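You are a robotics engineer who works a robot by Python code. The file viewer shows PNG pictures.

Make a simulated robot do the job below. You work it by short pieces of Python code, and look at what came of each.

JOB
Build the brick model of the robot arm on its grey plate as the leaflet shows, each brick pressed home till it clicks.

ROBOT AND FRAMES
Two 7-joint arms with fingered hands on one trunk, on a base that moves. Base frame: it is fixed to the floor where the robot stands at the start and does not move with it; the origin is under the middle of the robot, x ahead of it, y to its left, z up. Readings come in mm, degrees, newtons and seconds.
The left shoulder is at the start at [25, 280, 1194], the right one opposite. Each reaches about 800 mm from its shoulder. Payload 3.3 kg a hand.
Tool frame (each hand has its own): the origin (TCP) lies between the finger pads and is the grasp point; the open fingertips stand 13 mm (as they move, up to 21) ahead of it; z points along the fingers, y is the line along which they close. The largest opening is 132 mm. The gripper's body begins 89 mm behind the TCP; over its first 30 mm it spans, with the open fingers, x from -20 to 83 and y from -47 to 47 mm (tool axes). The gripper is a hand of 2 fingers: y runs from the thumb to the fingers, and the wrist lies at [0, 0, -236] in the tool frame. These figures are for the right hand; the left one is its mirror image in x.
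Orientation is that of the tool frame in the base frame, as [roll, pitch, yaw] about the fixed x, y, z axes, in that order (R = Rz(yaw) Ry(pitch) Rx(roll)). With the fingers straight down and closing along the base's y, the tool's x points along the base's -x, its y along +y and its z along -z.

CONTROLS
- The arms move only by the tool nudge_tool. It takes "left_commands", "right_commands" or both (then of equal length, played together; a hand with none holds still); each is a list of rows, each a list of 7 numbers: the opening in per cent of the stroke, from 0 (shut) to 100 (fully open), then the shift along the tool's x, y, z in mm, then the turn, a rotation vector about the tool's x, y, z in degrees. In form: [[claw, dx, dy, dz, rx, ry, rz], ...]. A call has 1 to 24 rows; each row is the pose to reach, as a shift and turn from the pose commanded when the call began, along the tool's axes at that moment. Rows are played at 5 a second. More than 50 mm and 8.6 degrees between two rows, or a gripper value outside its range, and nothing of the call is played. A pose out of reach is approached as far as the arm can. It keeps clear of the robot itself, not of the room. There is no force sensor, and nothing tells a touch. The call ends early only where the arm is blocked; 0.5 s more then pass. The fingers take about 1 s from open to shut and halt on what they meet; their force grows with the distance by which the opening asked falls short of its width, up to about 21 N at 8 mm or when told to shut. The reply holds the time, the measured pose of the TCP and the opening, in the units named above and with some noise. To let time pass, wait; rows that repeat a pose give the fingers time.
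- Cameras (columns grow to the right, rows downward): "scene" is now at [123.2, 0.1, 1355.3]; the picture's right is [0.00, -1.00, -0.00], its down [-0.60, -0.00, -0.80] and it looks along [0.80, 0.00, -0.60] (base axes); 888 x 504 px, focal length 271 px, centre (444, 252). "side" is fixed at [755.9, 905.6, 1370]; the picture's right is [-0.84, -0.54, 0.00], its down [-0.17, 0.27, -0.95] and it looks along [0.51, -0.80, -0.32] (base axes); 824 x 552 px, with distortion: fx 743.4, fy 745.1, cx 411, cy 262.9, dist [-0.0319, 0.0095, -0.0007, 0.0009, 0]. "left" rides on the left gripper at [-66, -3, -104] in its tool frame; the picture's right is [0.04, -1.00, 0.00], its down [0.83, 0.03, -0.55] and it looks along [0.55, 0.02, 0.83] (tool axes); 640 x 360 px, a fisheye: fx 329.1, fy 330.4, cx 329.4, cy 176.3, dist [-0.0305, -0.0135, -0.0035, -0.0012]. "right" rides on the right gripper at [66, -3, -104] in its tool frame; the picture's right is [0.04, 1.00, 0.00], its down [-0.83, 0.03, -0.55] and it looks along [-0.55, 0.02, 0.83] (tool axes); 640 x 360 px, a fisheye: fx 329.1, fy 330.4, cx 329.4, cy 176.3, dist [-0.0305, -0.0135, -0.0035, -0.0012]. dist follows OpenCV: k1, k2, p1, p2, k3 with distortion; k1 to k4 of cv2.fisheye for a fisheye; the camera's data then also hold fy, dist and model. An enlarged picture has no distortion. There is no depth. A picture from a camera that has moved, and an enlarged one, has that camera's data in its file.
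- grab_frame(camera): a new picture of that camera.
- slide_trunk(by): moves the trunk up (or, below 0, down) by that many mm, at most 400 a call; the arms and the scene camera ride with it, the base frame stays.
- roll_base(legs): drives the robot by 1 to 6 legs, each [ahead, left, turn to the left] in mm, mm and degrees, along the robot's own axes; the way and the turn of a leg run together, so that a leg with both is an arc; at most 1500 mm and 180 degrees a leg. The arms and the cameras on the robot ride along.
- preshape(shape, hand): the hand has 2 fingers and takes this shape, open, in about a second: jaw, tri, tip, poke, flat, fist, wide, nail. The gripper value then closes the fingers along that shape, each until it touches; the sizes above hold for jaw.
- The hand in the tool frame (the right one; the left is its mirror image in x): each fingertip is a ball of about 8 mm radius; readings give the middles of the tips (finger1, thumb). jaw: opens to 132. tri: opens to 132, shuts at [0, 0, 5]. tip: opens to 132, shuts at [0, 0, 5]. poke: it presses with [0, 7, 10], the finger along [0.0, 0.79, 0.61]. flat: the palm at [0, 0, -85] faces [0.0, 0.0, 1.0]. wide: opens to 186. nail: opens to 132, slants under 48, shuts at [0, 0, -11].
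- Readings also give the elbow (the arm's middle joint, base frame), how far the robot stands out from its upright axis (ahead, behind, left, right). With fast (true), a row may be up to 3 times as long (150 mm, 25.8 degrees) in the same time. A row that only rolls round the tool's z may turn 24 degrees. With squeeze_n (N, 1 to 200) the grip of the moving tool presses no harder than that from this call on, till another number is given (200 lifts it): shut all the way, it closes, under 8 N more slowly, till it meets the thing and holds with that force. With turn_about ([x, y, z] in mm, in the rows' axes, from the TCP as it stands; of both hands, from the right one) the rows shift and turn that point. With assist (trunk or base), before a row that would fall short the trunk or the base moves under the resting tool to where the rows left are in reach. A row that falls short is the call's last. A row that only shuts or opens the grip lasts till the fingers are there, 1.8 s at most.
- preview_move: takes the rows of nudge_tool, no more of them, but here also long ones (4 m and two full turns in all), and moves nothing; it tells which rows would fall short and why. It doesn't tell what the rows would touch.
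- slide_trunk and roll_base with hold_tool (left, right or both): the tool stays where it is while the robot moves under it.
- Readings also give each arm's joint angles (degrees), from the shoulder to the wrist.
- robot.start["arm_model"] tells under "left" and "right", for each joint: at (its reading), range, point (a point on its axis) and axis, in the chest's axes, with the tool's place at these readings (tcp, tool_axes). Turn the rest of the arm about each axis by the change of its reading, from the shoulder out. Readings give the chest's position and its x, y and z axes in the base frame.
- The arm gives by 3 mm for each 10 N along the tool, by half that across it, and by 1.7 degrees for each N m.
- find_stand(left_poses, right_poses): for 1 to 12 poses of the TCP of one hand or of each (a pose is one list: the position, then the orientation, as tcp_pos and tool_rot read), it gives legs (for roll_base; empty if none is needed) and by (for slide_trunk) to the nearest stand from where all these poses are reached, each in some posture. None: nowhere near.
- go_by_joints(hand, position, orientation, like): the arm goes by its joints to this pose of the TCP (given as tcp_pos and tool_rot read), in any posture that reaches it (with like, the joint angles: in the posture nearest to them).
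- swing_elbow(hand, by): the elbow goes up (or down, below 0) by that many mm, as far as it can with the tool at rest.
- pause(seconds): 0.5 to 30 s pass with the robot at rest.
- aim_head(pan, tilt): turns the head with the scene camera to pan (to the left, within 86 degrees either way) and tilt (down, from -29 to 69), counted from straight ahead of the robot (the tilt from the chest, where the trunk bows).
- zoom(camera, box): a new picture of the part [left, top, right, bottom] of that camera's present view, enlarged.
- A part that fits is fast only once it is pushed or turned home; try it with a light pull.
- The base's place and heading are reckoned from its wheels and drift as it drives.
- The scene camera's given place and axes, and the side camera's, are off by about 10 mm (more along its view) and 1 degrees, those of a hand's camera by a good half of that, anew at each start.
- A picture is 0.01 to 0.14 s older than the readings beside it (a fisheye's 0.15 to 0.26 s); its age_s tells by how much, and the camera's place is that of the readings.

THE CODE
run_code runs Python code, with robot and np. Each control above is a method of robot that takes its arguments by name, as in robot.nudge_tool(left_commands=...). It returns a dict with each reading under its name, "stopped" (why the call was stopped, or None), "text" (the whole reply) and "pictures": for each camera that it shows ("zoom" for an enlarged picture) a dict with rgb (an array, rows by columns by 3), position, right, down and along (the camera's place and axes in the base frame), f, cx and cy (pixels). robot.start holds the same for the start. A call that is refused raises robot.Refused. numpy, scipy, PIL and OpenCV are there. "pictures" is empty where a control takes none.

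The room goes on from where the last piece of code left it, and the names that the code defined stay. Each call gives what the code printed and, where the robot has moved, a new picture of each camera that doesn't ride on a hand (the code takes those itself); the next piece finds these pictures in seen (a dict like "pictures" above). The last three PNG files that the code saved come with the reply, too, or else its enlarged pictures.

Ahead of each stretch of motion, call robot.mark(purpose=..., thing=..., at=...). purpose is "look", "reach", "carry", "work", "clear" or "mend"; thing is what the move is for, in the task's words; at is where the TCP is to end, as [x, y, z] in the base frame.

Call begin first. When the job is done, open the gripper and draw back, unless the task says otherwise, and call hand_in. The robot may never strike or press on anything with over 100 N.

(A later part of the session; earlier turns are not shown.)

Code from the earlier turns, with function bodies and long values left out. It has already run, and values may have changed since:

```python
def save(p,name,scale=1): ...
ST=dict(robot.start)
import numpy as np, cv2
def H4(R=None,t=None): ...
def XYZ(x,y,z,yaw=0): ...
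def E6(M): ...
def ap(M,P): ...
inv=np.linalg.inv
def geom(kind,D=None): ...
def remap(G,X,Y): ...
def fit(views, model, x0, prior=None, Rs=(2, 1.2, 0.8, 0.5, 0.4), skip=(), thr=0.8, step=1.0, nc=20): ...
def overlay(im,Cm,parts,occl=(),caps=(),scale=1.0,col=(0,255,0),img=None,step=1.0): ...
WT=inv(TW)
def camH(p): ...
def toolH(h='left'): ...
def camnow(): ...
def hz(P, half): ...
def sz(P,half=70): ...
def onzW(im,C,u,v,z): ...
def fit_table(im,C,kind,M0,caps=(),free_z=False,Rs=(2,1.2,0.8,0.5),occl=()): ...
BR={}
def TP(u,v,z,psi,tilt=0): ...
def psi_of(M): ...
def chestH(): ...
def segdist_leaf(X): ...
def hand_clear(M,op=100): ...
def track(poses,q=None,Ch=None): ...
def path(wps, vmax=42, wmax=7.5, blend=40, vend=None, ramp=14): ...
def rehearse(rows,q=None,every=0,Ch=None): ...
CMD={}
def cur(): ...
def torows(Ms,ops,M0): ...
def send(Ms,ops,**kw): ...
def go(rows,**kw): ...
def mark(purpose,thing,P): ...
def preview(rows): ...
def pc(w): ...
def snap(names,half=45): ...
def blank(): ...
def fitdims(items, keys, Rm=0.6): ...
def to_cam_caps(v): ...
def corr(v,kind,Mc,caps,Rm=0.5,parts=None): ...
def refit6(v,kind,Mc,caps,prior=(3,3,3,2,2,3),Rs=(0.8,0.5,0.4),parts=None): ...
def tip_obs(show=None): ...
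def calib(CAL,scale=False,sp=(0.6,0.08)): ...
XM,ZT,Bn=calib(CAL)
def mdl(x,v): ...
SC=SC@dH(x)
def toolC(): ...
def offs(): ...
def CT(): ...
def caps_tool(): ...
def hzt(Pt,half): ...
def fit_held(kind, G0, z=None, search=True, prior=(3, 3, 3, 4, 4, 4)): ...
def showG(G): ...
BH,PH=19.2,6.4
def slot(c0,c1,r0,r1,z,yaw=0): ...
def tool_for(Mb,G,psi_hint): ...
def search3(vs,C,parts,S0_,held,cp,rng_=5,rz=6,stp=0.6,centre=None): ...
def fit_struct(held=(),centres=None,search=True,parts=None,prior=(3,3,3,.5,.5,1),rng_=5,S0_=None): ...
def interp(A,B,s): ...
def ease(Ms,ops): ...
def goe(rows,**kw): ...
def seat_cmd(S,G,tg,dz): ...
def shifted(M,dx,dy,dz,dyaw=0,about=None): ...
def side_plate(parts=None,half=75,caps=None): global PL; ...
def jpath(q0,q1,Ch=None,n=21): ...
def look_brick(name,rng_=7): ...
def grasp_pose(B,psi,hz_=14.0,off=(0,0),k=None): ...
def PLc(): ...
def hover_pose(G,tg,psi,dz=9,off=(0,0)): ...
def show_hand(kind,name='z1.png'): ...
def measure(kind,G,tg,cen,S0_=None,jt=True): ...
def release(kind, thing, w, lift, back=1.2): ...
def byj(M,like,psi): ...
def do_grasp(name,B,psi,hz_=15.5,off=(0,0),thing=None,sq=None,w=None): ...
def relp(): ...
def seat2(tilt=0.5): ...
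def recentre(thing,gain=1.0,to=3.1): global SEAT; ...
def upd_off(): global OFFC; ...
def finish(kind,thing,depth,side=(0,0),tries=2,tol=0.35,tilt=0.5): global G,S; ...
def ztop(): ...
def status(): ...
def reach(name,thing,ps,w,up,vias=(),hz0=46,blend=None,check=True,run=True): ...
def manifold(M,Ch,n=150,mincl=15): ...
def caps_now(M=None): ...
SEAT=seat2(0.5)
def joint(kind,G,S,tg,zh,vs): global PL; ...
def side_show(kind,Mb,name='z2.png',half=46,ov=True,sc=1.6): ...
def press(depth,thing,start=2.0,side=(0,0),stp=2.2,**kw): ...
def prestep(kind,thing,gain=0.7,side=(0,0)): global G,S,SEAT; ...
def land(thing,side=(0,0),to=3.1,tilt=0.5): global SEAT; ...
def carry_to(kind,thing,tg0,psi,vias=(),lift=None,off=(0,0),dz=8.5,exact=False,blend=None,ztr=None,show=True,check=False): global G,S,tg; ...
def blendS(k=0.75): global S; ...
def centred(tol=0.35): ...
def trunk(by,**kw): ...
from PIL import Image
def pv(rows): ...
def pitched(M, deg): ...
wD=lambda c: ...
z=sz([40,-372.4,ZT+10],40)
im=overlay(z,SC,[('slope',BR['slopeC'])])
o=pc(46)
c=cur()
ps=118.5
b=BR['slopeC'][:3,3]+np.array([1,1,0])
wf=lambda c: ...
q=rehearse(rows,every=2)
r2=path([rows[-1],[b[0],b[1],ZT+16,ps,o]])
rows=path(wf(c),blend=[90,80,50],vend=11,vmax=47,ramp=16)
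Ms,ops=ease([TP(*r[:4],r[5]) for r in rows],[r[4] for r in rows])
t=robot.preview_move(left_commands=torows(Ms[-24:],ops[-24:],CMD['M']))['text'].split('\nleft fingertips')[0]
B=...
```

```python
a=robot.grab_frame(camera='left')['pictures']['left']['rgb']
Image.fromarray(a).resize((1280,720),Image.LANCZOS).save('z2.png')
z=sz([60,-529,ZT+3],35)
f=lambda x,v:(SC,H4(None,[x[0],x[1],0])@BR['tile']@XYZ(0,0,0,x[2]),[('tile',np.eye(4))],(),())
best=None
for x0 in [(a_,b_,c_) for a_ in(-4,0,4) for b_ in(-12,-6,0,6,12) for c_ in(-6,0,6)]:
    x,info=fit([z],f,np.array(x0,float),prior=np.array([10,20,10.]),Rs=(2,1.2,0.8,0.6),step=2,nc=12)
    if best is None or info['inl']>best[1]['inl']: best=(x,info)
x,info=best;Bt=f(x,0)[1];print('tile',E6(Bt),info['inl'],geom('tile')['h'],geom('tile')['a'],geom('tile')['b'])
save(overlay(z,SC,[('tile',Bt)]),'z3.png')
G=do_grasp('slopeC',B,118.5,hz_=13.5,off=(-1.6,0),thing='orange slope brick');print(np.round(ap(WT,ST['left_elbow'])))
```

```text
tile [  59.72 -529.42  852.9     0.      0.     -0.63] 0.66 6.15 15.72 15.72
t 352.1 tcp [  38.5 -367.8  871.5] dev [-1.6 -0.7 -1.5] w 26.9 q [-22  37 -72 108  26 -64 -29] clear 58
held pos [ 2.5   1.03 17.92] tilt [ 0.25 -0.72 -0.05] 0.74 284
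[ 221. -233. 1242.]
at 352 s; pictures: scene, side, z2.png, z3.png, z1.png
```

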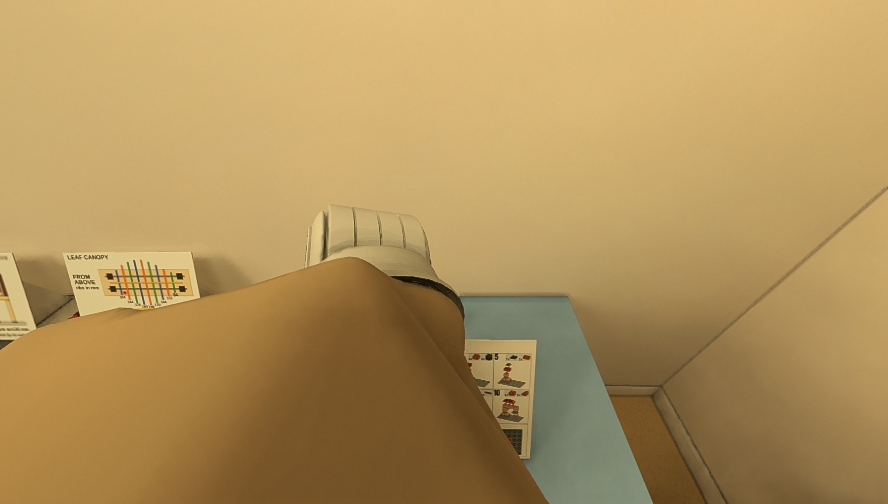

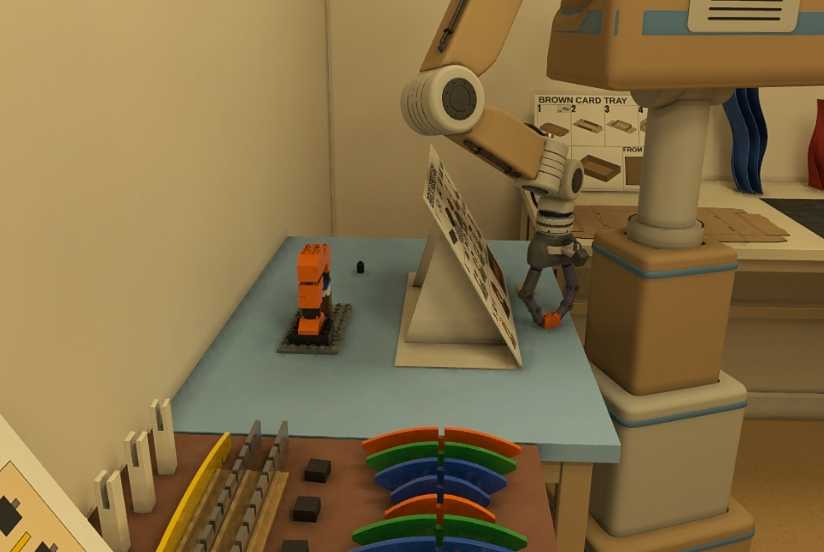

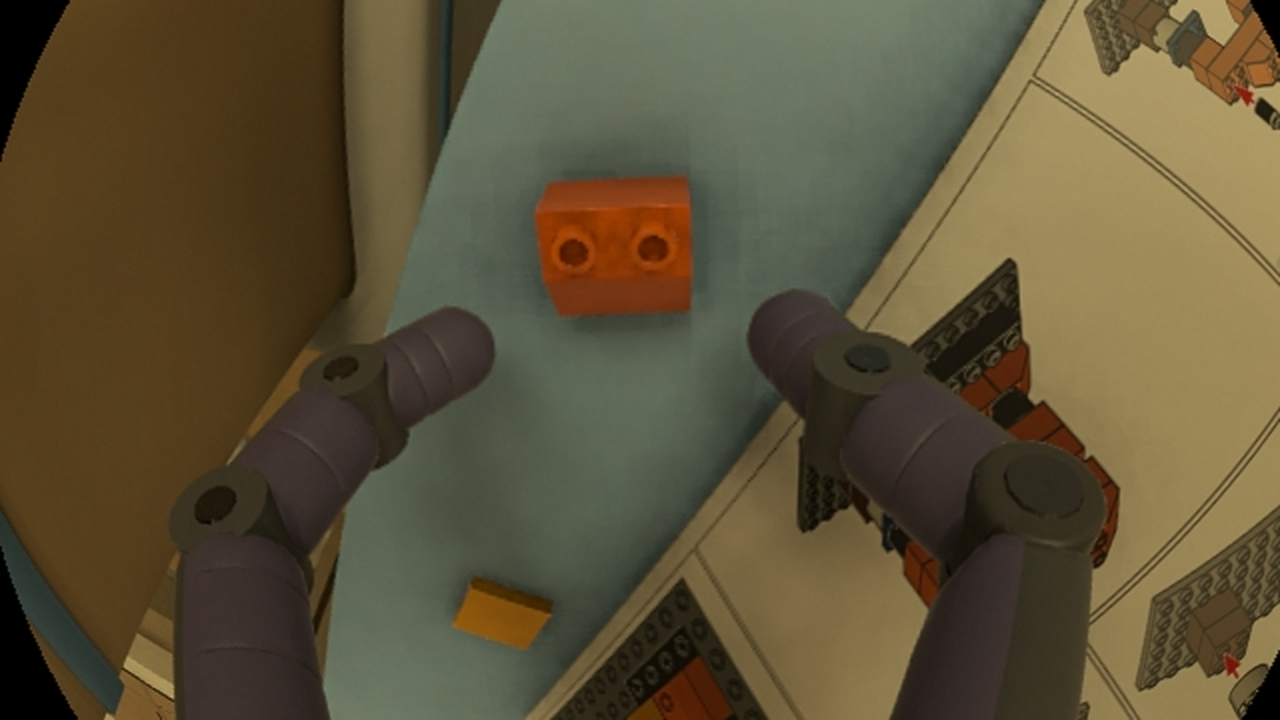

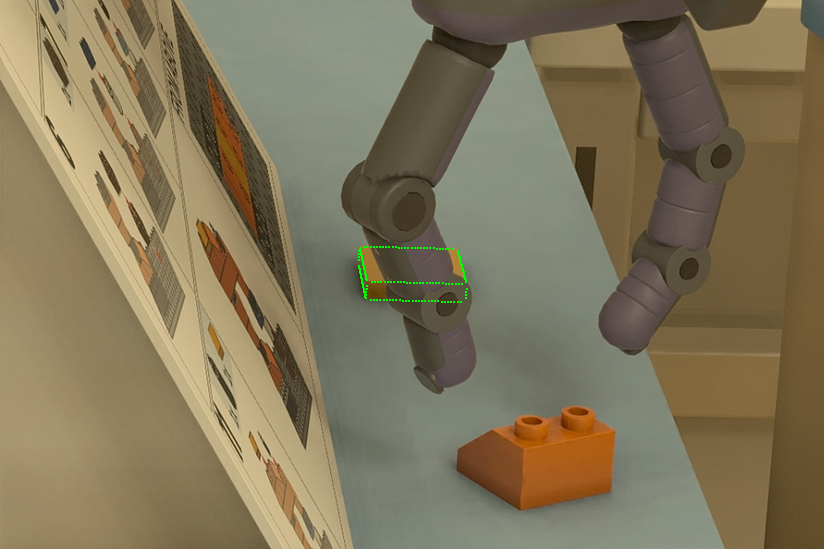

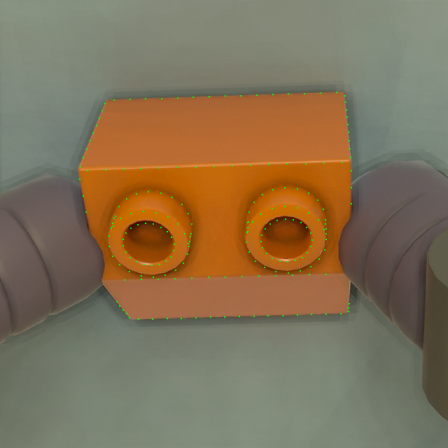

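```python
BR['tile']=Bt
side_plate(caps=())
tg0=slot(6,7,2,3,PH+6*BH+PH,180)
hv,tg=hover_pose(G,tg0,90,dz=9,off=(-4.5,0));print(hv,np.allclose(tg,tg0))
c=cur();cen=[([-12,0,135],50),([-20,0,8],75)]
w=[c,[c[0],c[1],ZT+58,c[3],0],[42,-260,ZT+66,114,0],[55,-105,ZT+88,108,0],[390,-80,ZT+165,95,0],[hv[0],-225,ZT+192,90,0],[hv[0],hv[1],ZT+190,hv[3],0],hv]
rows=path(w,blend=[18,40,70,80,50,12],vend=4.5);rehearse(rows);t=pv(rows);print(t);print(np.round(rows[-9:,:4]-[0,0,ZT,0],1))
if t.startswith('every') and np.allclose(tg,tg0):
    mark('carry','orange slope brick',hv);goe(rows);status();G,S=measure('slope',G,tg,cen);show_hand('slope');side_show('slope',tg,half=50)
```

```text
plate moved [-0.2   0.32  0.03] inl 0.83 now [ 429.73 -331.62  852.9     0.      0.     90.02]
[np.float64(430.5717303120722), np.float64(-351.32233354842776), np.float64(1006.3169680200119), np.float64(89.9633508110041), 0] True
rows 27 ikerr 0.0 armclear 59 handclear 45 q [-12. 100. -55. 101. -23.  -1. -14.] elbow [ 388. -284. 1497.]
every row is in reach
[[ 426.7 -222.2  189.3   90.5]
 [ 430.1 -257.9  191.2   90. ]
 [ 430.6 -289.3  191.    90. ]
 [ 430.6 -316.2  190.6   90. ]
 [ 430.6 -338.6  190.2   90. ]
 [ 430.6 -351.2  180.3   90. ]
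 [ 430.6 -351.3  166.9   90. ]
 [ 430.6 -351.3  157.9   90. ]
 [ 430.6 -351.3  153.4   90. ]]
t 358.6 tcp [ 430.2 -350.5 1005.4] dev [-0.8  0.3  0.9] w 26.9 q [-19 102 -52 102 -18   0 -12] clear 132
held pos [ 2.35  0.75 18.01] tilt [ 0.48 -0.14 -0.33] 0.73 281 | struct 0.92 2063 by cmd [ 428.62 -333.7   851.61    0.27    0.     89.83] hand-only rel [-3.97 -0.61  8.71]
  JOINT rel xyz [-4.53 -0.52  7.76] tilt/yaw [-0.75 -0.1   0.44] inl 0.86 dPL [ 0.27 -0.9  -0.03  0.01] los 0.95
at 359 s; pictures: scene, side, z1.png, z2.png
```

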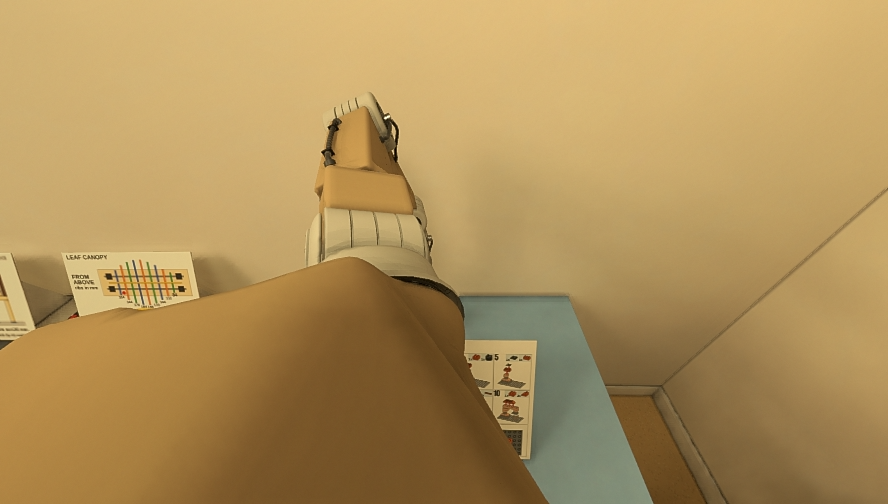

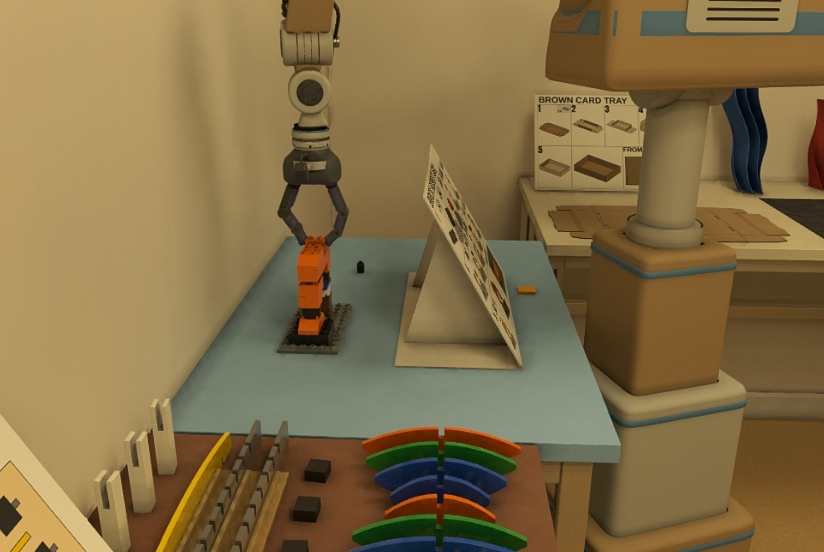

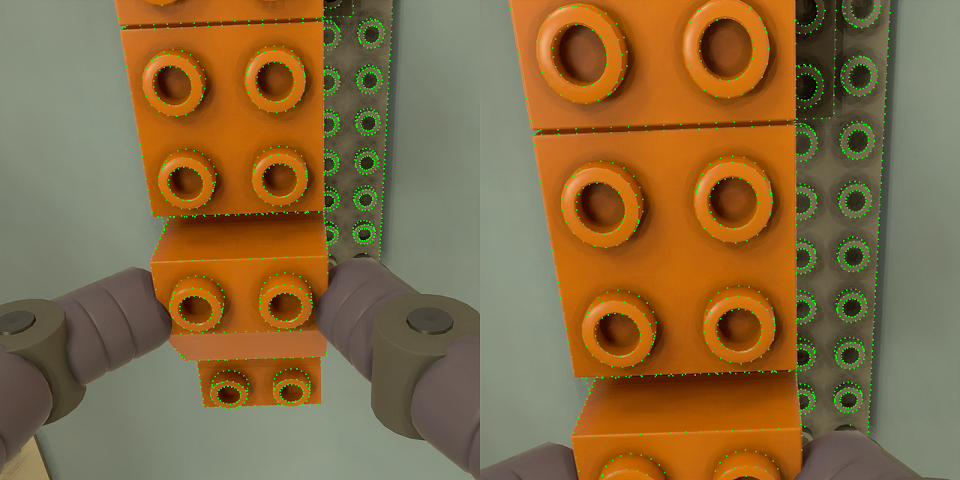

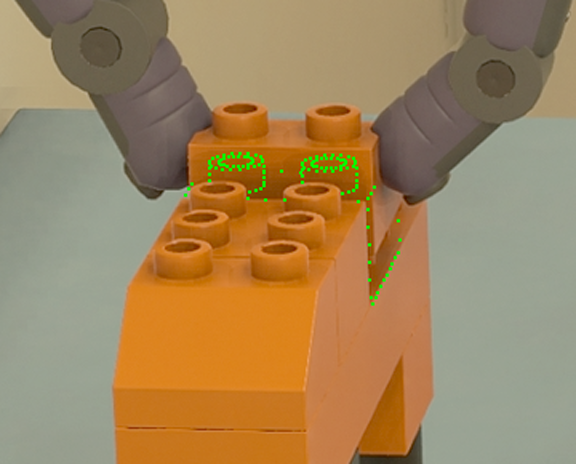

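```python
G,S=measure('slope',G,tg,cen,jt=False)
S=H4(None,[0,0,-0.5])@S
finish('slope','orange slope brick',6.5,side=(-0.9,0))
```

```text
held pos [ 2.36  0.75 18.01] tilt [ 0.48 -0.13 -0.31] 0.74 281 | struct 0.92 2054 by cmd [ 428.62 -333.71  851.61    0.27    0.01   89.83] hand-only rel [-3.98 -0.61  8.7 ]
t 360.3 tcp [ 429.6 -346.  1001.1] dev [-1.3  0.5  0.1] w 27.0 q [-19 101 -53 101 -18   0 -13] clear 131
held pos [ 2.46  0.82 18.15] tilt [ 0.44 -0.19 -0.42] 0.63 281 | struct 0.89 2242 by cmd [ 428.72 -334.28  851.51    0.16    0.16   89.84] hand-only rel [ 0.12 -0.07  3.53]
  JOINT rel xyz [ 0.08 -0.04  3.46] tilt/yaw [-0.17 -0.26  0.06] inl 0.86 dPL [-0.23 -0.01 -0.08  0.01] los 0.01
t 362.0 tcp [ 431.8 -348.   996.8] dev [ 0.6 -1.7 -5.2] w 27.9 q [-19  99 -52  99 -19   0 -14] clear 131
held pos [ 2.54  1.11 16.91] tilt [ 0.13  0.05 -0.27] 0.64 288 | struct 0.89 2209 by cmd [ 428.33 -334.19  846.8     0.28    0.15   89.83] hand-only rel [-0.02  0.08 -0.13]
  JOINT rel xyz [0.09 0.03 0.06] tilt/yaw [-0.08 -0.03 -0.  ] inl 0.85 dPL [-0.03  0.01 -0.02  0.  ] los -0.22
at 362 s; pictures: scene, side, z2.png
```

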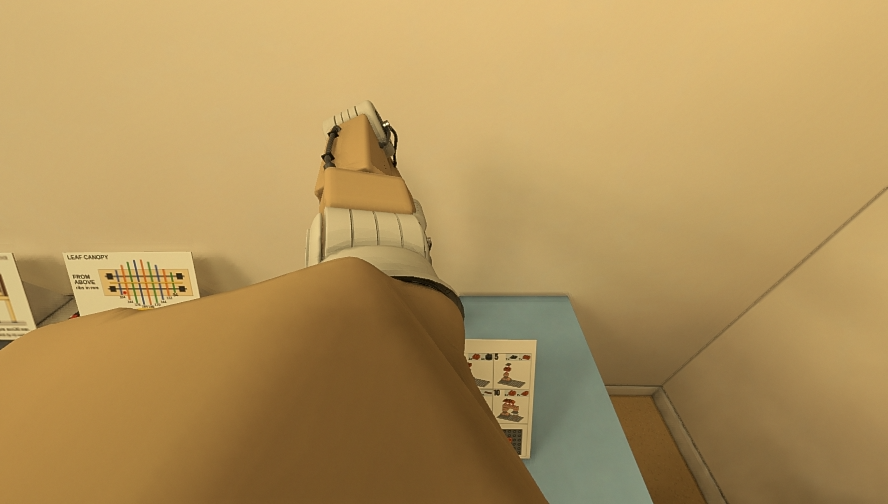

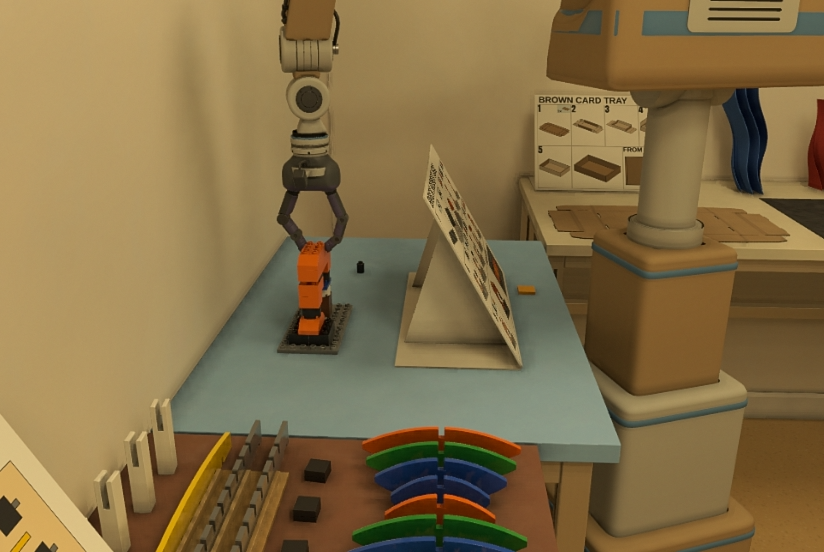

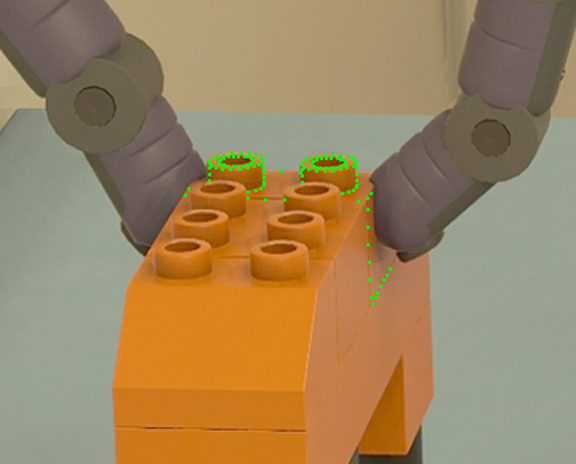

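```python
BR['b1x1']=XYZ(389.0,-620.1,ZT,0)
g=geom('r1');print({k:g[k] for k in('h','a','b','cyl')});print(E6(slot(9,9,2,2,PH+6*BH+PH)))
z=sz([389,-620,ZT+10],30);save(overlay(z,SC,[('r1',BR['b1x1'])]),'z1.png')
o=pc(32);M0=shifted(SEAT,0,0,-1.2);c=[*M0[:3,3],90,pc(46)];ps=90
b=BR['b1x1'][:3,3]+np.array([-2,-1,0])
wf=lambda c:[c,[c[0],c[1],ZT+174,90,c[4]],[420,-470,ZT+160,90,o],[b[0],b[1],ZT+78,ps,o],[b[0],b[1],ZT+46,ps,o]]
rows=path(wf(c),blend=[12,50,25],vend=10);q=rehearse(rows);r2=path([rows[-1],[b[0],b[1],ZT+17,ps,o]]);rehearse(r2,q);t=pv(np.vstack([rows,r2]));print(t)
Q,E,cl=manifold(TP(b[0],b[1],ZT+18,ps),chestH(),n=300,mincl=-100)
ix=np.argsort(Q[:,0])
for i in ix[::max(1,len(ix)//12)]: print(ps,np.round(Q[i]),np.round(E[i]),round(cl[i]))
```

```text
{'h': 18.85, 'a': 7.72, 'b': 7.72, 'cyl': [(0, 0, 7.72, 0, 18.85), (0.0, 0.0, 4.61, 18.85, 23.1)]}
[-56.   8. 128.   0.   0.   0.]
rows 11 ikerr 0.0 armclear 85 handclear 90 q [ 33.  38. -37.  44. -63. -33. -43.] elbow [ 314. -449. 1286.]
rows 3 ikerr 0.0 armclear 84 handclear 92 q [ 36.  33. -40.  30. -55. -29. -52.] elbow [ 298. -471. 1281.]
every row is in reach
90 [  18.   14.   23.   50.  -16.  -72. -120.] [ 219. -443. 1215.] 5
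90 [  19.   19.   16.   46.  -33.  -67. -101.] [ 243. -438. 1226.] 23
90 [ 22.  25.   5.  41. -44. -59. -85.] [ 265. -441. 1241.] 45
90 [ 26.  29.  -7.  36. -50. -51. -74.] [ 281. -448. 1255.] 63
90 [ 29.  31. -18.  34. -53. -44. -66.] [ 289. -455. 1265.] 74
90 [ 35.  33. -38.  31. -55. -30. -53.] [ 298. -469. 1280.] 85
90 [ 39.  35. -53.  31. -55. -21. -44.] [ 302. -477. 1289.] 85
90 [ 44.  36. -72.  33. -53.  -9. -31.] [ 307. -484. 1299.] 85
90 [ 52.   7. 102.  32.  54. -14. 122.] [ 241. -552. 1294.] 66
90 [ 58.  10. 127.  38.  47.   2. 101.] [ 251. -559. 1311.] 77
90 [  62.   35. -133.   48.  -28.   15.   12.] [ 318. -512. 1338.] 71
90 [ 63.  13. 145.  44.  37.  10.  85.] [ 262. -563. 1327.] 81
90 [  63.   34. -140.   49.  -24.   16.   17.] [ 317. -517. 1341.] 70
at 362 s; pictures: scene, side, z1.png
```

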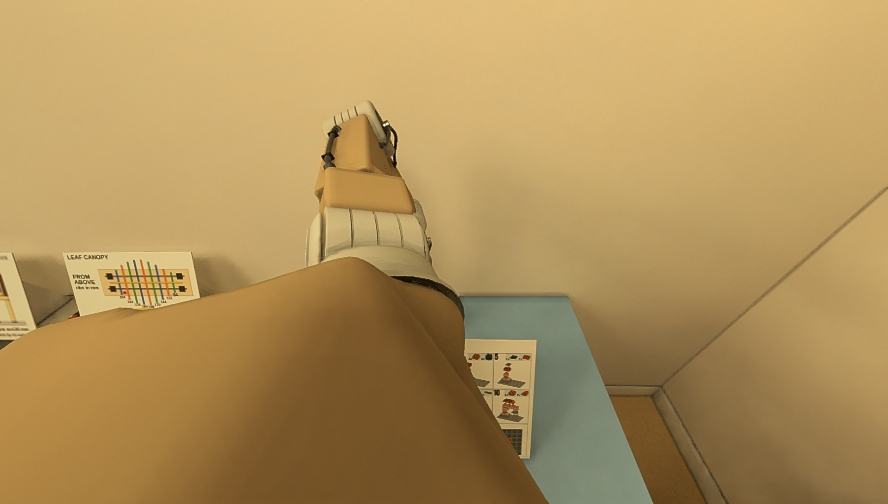

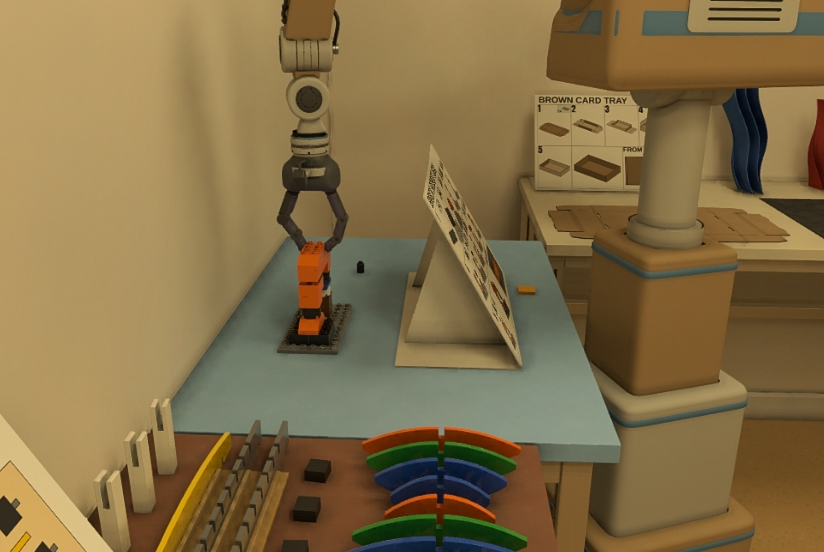

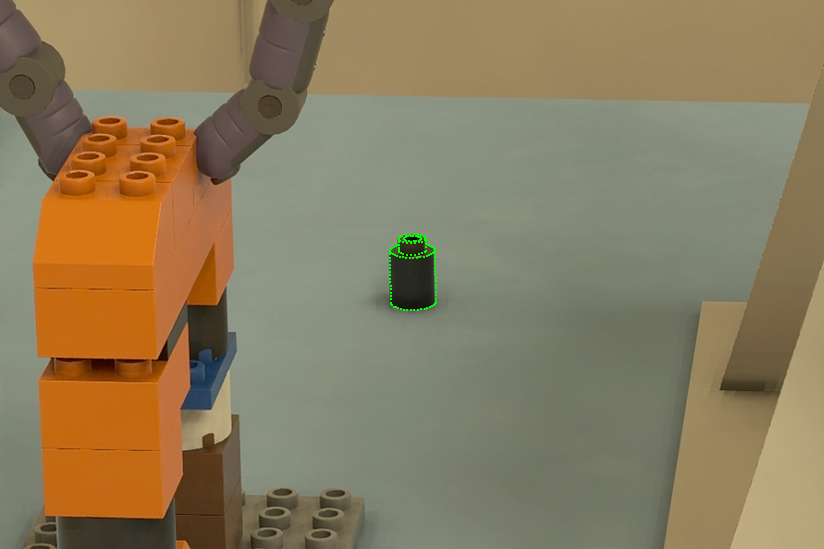

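```python
release('slope','orange slope brick',46,30)
rows=path(wf(cur()),blend=[12,50,25],vend=10);t=pv(rows);print(t)
mark('reach','small black round brick',[b[0],b[1],ZT+20]);goe(rows);status();print(np.round(ap(WT,ST['left_elbow'])),ST['left_fingertips']);B=look_brick('b1x1')
print(E6(B))
```

```text
every row is in reach
t 366.9 tcp [ 386.5 -620.5  899.9] dev [-0.6  0.5 -1. ] w 32.0 q [ 34  40 -43  48 -63 -30 -38] clear 84
[ 322. -445. 1295.] [[-0.5, 24.6, 5.0], [-0.2, -24.4, 5.0]]
b1x1 inl 0.78 144 by cmd [ 387.29 -620.65  852.49   -0.25   -0.02   -0.04] stored [ 389.  -620.1  852.9    0. ]
[ -0.45  -0.29  46.41 179.75   0.02 -89.96]
at 367 s; pictures: scene, side, z1.png
```

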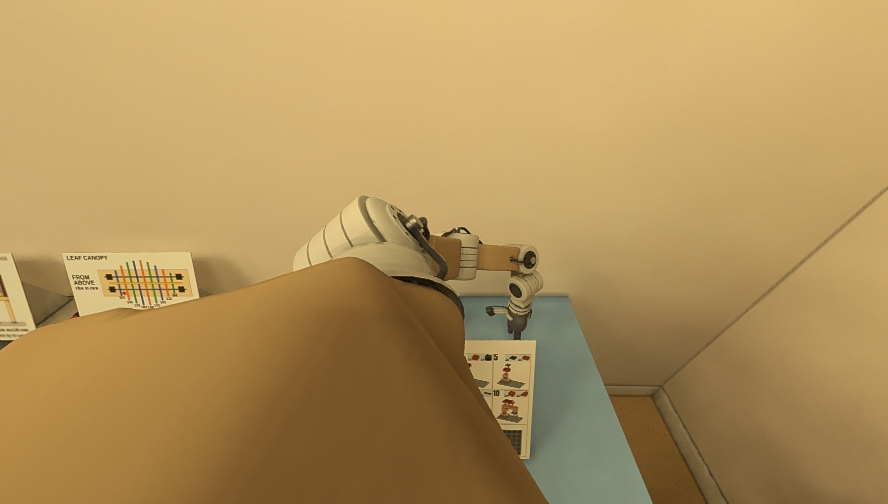

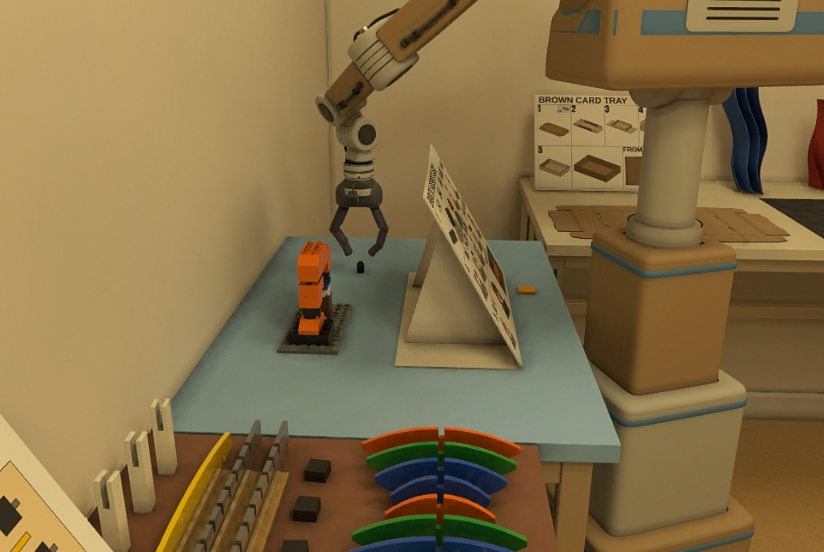

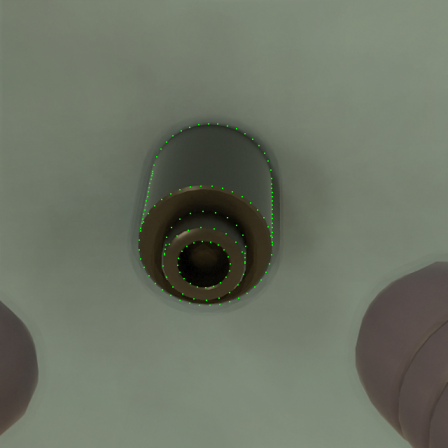

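```python
gp=grasp_pose(B,90,15.0);gp[3]=90;c=cur();o=pc(27)
rows=path([c,[gp[0],gp[1],gp[2]+0.55*(c[2]-gp[2]),90,pc(30)],gp+[o]],vmax=14,ramp=9,vend=6,blend=5)
goe(rows);status();print(ST['left_fingertips']);B=look_brick('b1x1',4);print(E6(B))
z=sz([389,-620,ZT+15],30);save(overlay(z,SC,[('r1',BR['b1x1'])]),'z2.png')
```

```text
t 368.2 tcp [ 387.6 -620.9  872.2] dev [ 0.3 -0.3  0.3] w 25.2 q [ 35  36 -45  36 -56 -26 -45] clear 84
[[0.2, 21.8, 4.9], [0.3, -21.8, 5.1]]
b1x1 inl 0.76 145 by cmd [ 387.43 -621.42  852.13   -0.24   -0.05    0.1 ] stored [ 389.  -620.1  852.9    0. ]
[  0.85  -0.14  20.36 179.76   0.05 -90.1 ]
at 368 s; pictures: scene, side, z1.png, z2.png
```

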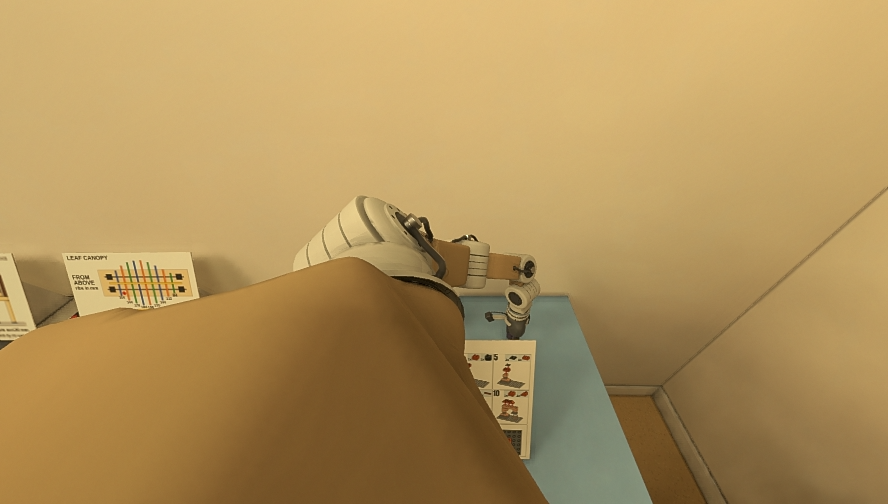

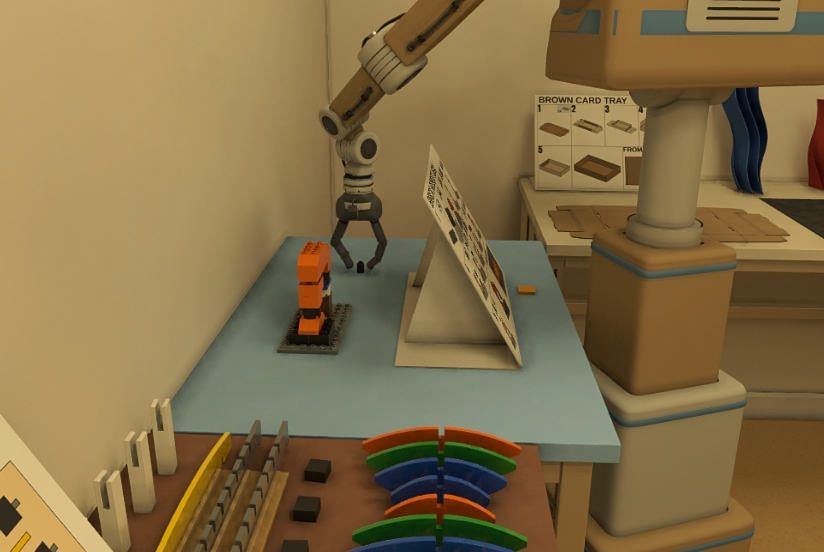

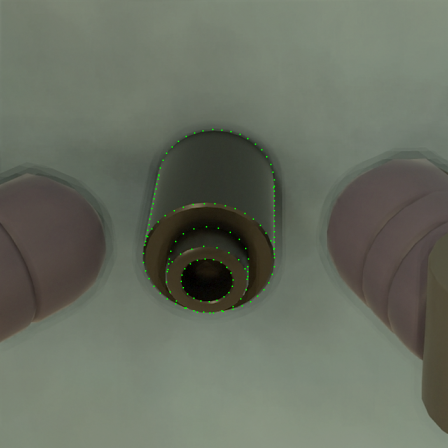

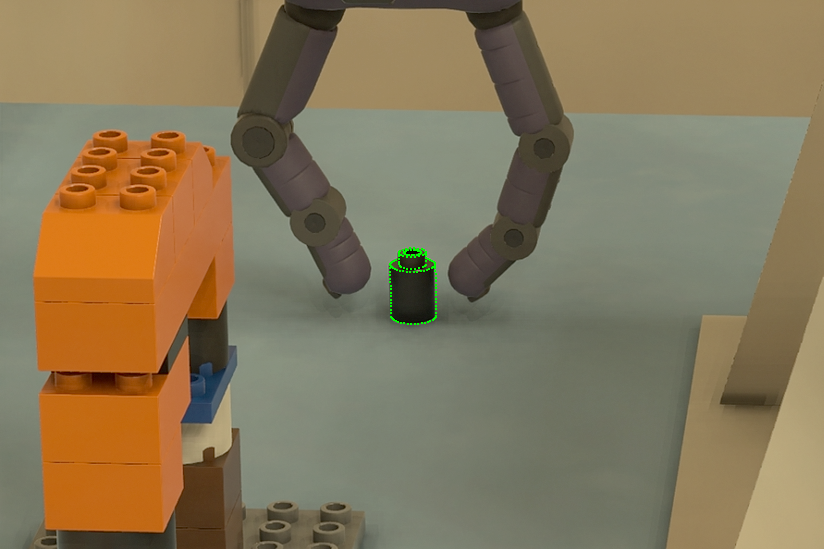

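```python
Mb=CMD['M']@B;c=cur();p=[c[0]-0.4,c[1]-0.5,c[2]-0.3,90]
go(np.array([p+[pc(20),0],p+[0,0]]),squeeze_n=7);status();print(ST['left_fingertips']);camnow()
G0=inv(CMD['M'])@Mb
G,info,z=fit_held('r1',G0);print('held',showG(G),info['inl'],info['n'])
save(cv2.resize(overlay(z,CT(),[('r1',G)],caps=caps_tool(),step=2),(448,448),interpolation=cv2.INTER_AREA),'z1.png')
z=sz([389,-620,ZT+15],22);save(overlay(z,SC,[('r1',BR['b1x1'])]),'z2.png')
```

```text
t 369.8 tcp [ 387.6 -621.3  872.1] dev [ 0.3 -0.7  0.1] w 17.7 q [ 36  36 -45  36 -56 -26 -46] clear 84
[[-0.2, 11.9, 4.0], [0.2, -16.5, 3.0]]
held pos [ 0.2  -2.21 19.74] tilt [ 0.56 -0.19  3.9 ] 0.7 103
at 370 s; pictures: scene, side, z1.png, z2.png
```

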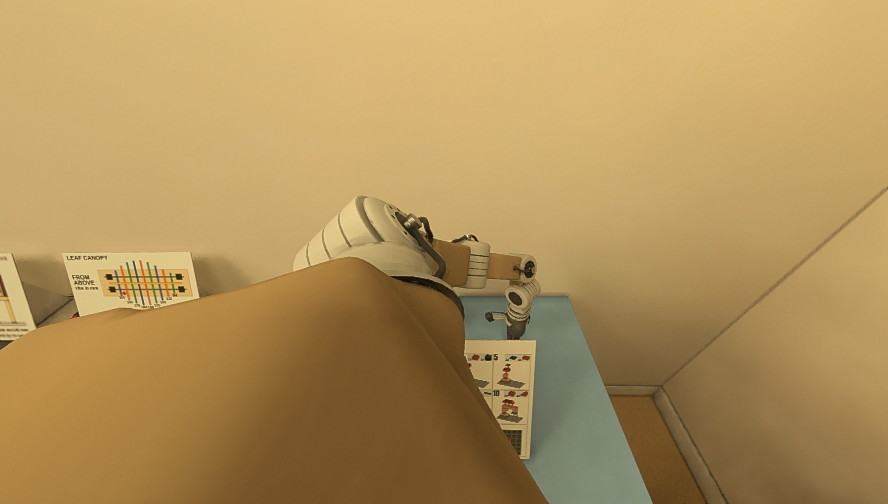

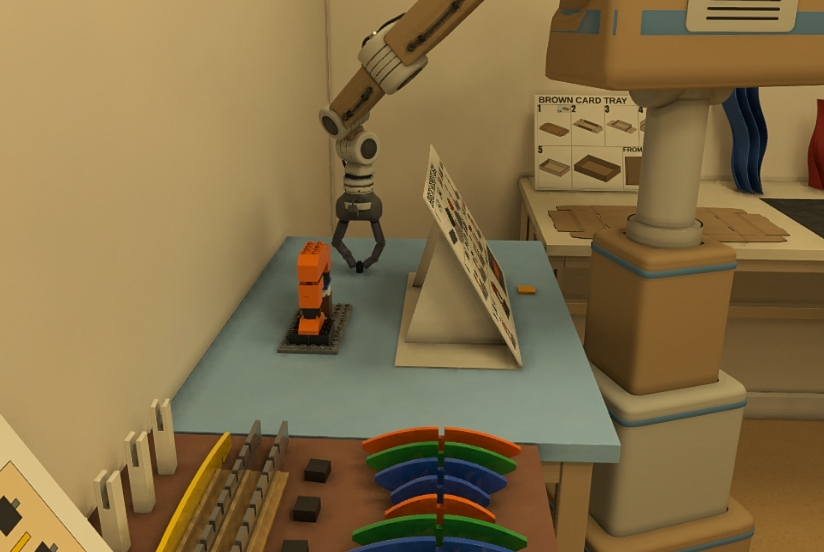

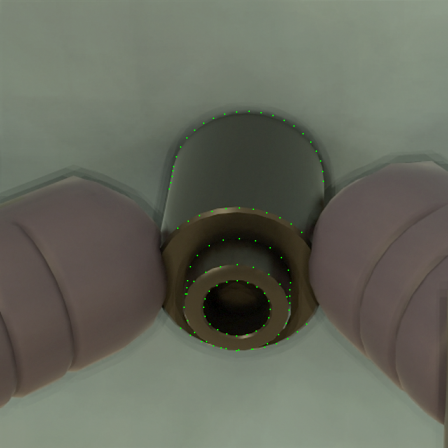

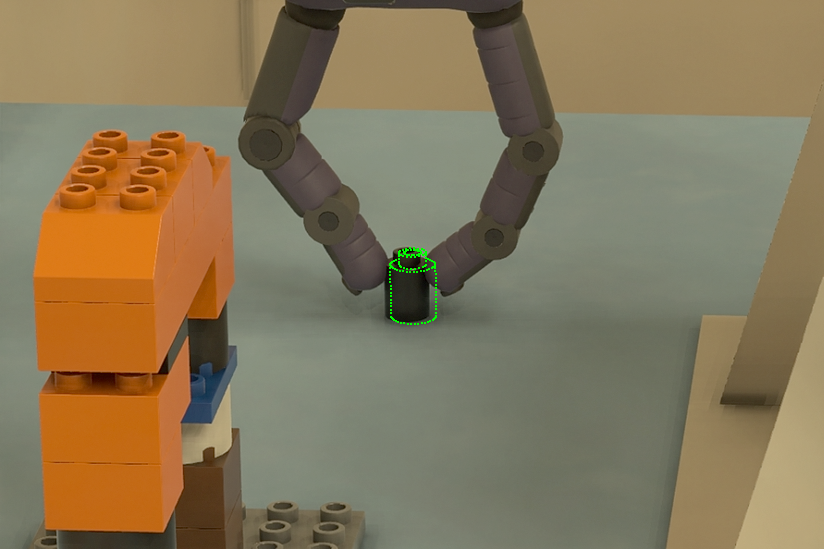

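```python
def unyaw(G):
    # the round brick has no yaw of its own: turn its frame square to the hand
    R=G[:3,:3];x=np.array([0,-1.,0]);x=x-R[:,2]*(x@R[:,2]);x/=np.linalg.norm(x);G=G.copy();G[:3,0]=x;G[:3,1]=np.cross(R[:,2],x);return G
print(E6(G));G=unyaw(G);print(E6(G))
relp0=relp
def relp():
    e,w=relp0();w=w.copy();w[2]=0;return e,w
side_plate(caps=())
tg0=slot(9,9,2,2,PH+6*BH+PH)
hv,tg=hover_pose(G,tg0,90,dz=9);print(hv,E6(tg))
c=cur();cen=[([-40,0,135],45),([-50,0,8],75)]
w=[c,[c[0],c[1],ZT+80,c[3],0],[415,-480,ZT+168,90,0],[hv[0],hv[1]-8,ZT+172,hv[3],0],hv]
rows=path(w,blend=[35,50,12],vend=4.5);rehearse(rows);t=pv(rows);print(t);print(np.round(rows[-8:,:4]-[0,0,ZT,0],1))
if t.startswith('every'):
    mark('carry','small black round brick',hv);goe(rows,squeeze_n=12);status();G,S=measure('r1',G,tg,cen);show_hand('r1');side_show('r1',tg,half=40)
```

```text
[   0.2    -2.21   19.74 -179.79    0.56  -86.1 ]
[   0.2    -2.21   19.74 -179.83    0.57  -90.  ]
plate moved [-0.29  0.64  0.03] inl 0.84 now [ 429.44 -331.88  852.9     0.      0.     89.93]
[np.float64(418.9584276277156), np.float64(-389.3653130880466), np.float64(1008.1441031658941), np.float64(89.92594279484025), 0] [-56.   8. 128.   0.   0. -90.]
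rows 13 ikerr 0.0 armclear 84 handclear 89 q [-22.  99. -38. 104. -30.  -4. -10.] elbow [ 391. -294. 1489.]
every row is in reach
[[ 410.4 -501.1  153.4   90. ]
 [ 414.3 -472.6  164.2   90. ]
 [ 416.5 -446.9  169.3   90. ]
 [ 417.6 -425.   170.7   90. ]
 [ 418.5 -407.5  171.4   89.9]
 [ 418.9 -395.5  166.8   89.9]
 [ 419.  -391.3  159.2   89.9]
 [ 419.  -389.4  155.2   89.9]]
t 373.1 tcp [ 419.  -389.7 1009. ] dev [ 0.4 -0.  -0.9] w 15.7 q [-13  98 -45 104 -31  -4 -11] clear 138
held pos [ 0.68 -1.63 19.86] tilt [-0.59  0.54 -4.  ] 0.77 94 | struct 0.91 2260 by cmd [ 429.24 -334.27  850.95    0.12    0.17   89.85] hand-only rel [-0.2   0.78  9.16]
  JOINT rel xyz [0.04 0.74 9.58] tilt/yaw [0.46 0.4  4.08] inl 0.86 dPL [ 0.27 -0.64 -0.01  0.07] los -0.41
at 373 s; pictures: scene, side, z1.png, z2.png
```

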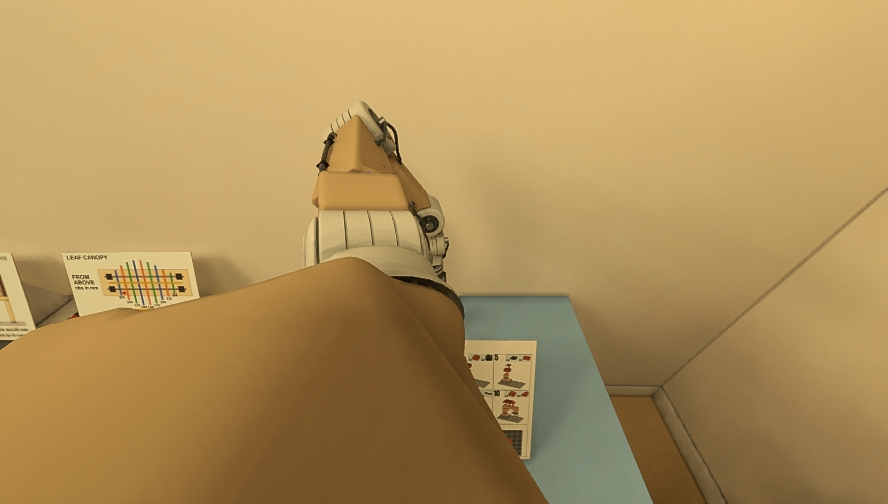

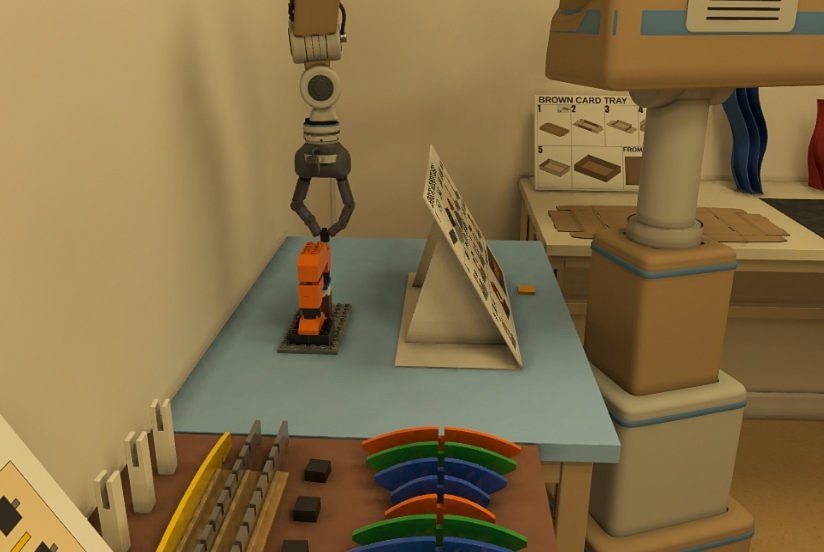

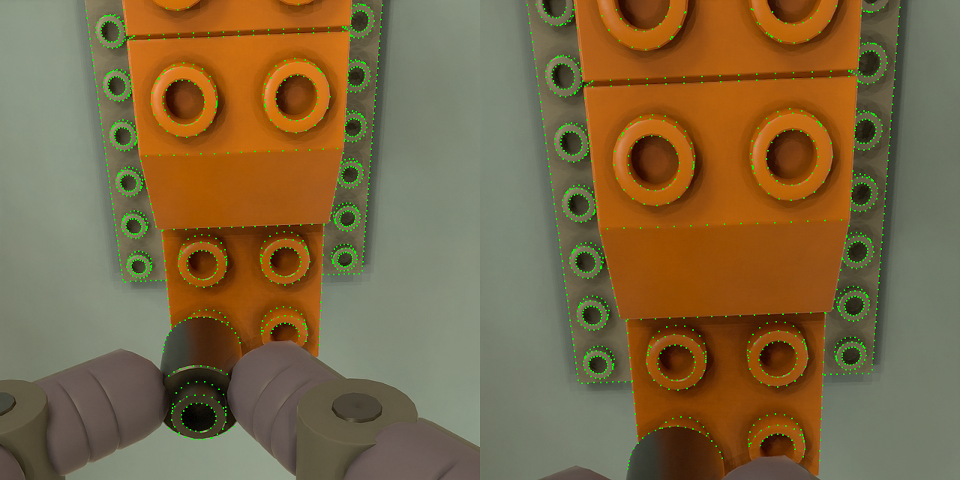

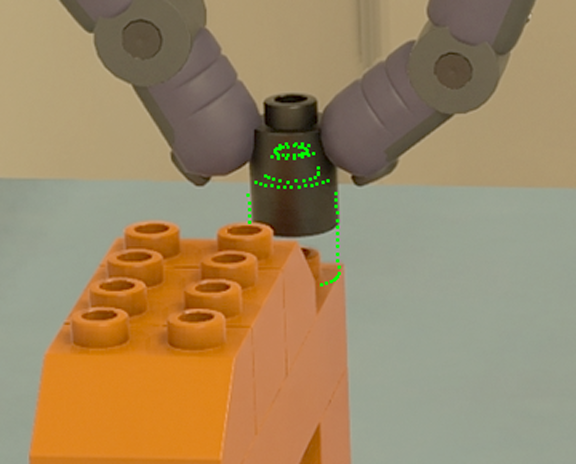

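```python
G=unyaw(G)
finish('r1','small black round brick',4.6);side_show('r1',tg,half=35);show_hand('r1')
```

```text
t 375.4 tcp [ 420.4 -387.8 1002.7] dev [-1.7 -0.8 -1. ] w 15.7 q [-14  96 -45 103 -32  -5 -12] clear 138
held pos [ 0.46 -1.66 19.24] tilt [-0.51  0.1  -4.  ] 0.79 96 | struct 0.91 2081 by cmd [ 428.58 -333.9   851.45    0.35   -0.01   89.95] hand-only rel [ 0.03 -0.01  2.94]
  JOINT rel xyz [ 0.09 -0.02  3.02] tilt/yaw [-0.08 -0.11  3.98] inl 0.86 dPL [ 0.27 -0.25  0.13  0.04] los -0.13
t 377.0 tcp [ 419.5 -389.3  998.4] dev [-0.2  0.1 -4.4] w 16.7 q [-14  95 -44 102 -32  -6 -12] clear 139
held pos [ 0.63 -1.46 18.03] tilt [-0.83  0.54 -6.  ] 0.8 95 | struct 0.92 1944 by cmd [ 428.21 -334.1   847.92    0.44    0.01   89.97] hand-only rel [ 0.    0.03 -0.04]
  JOINT rel xyz [0.14 0.01 0.17] tilt/yaw [0.11 0.33 5.96] inl 0.87 dPL [-0.09  0.04 -0.    0.03] los -0.30
at 377 s; pictures: scene, side, z2.png, z1.png
```

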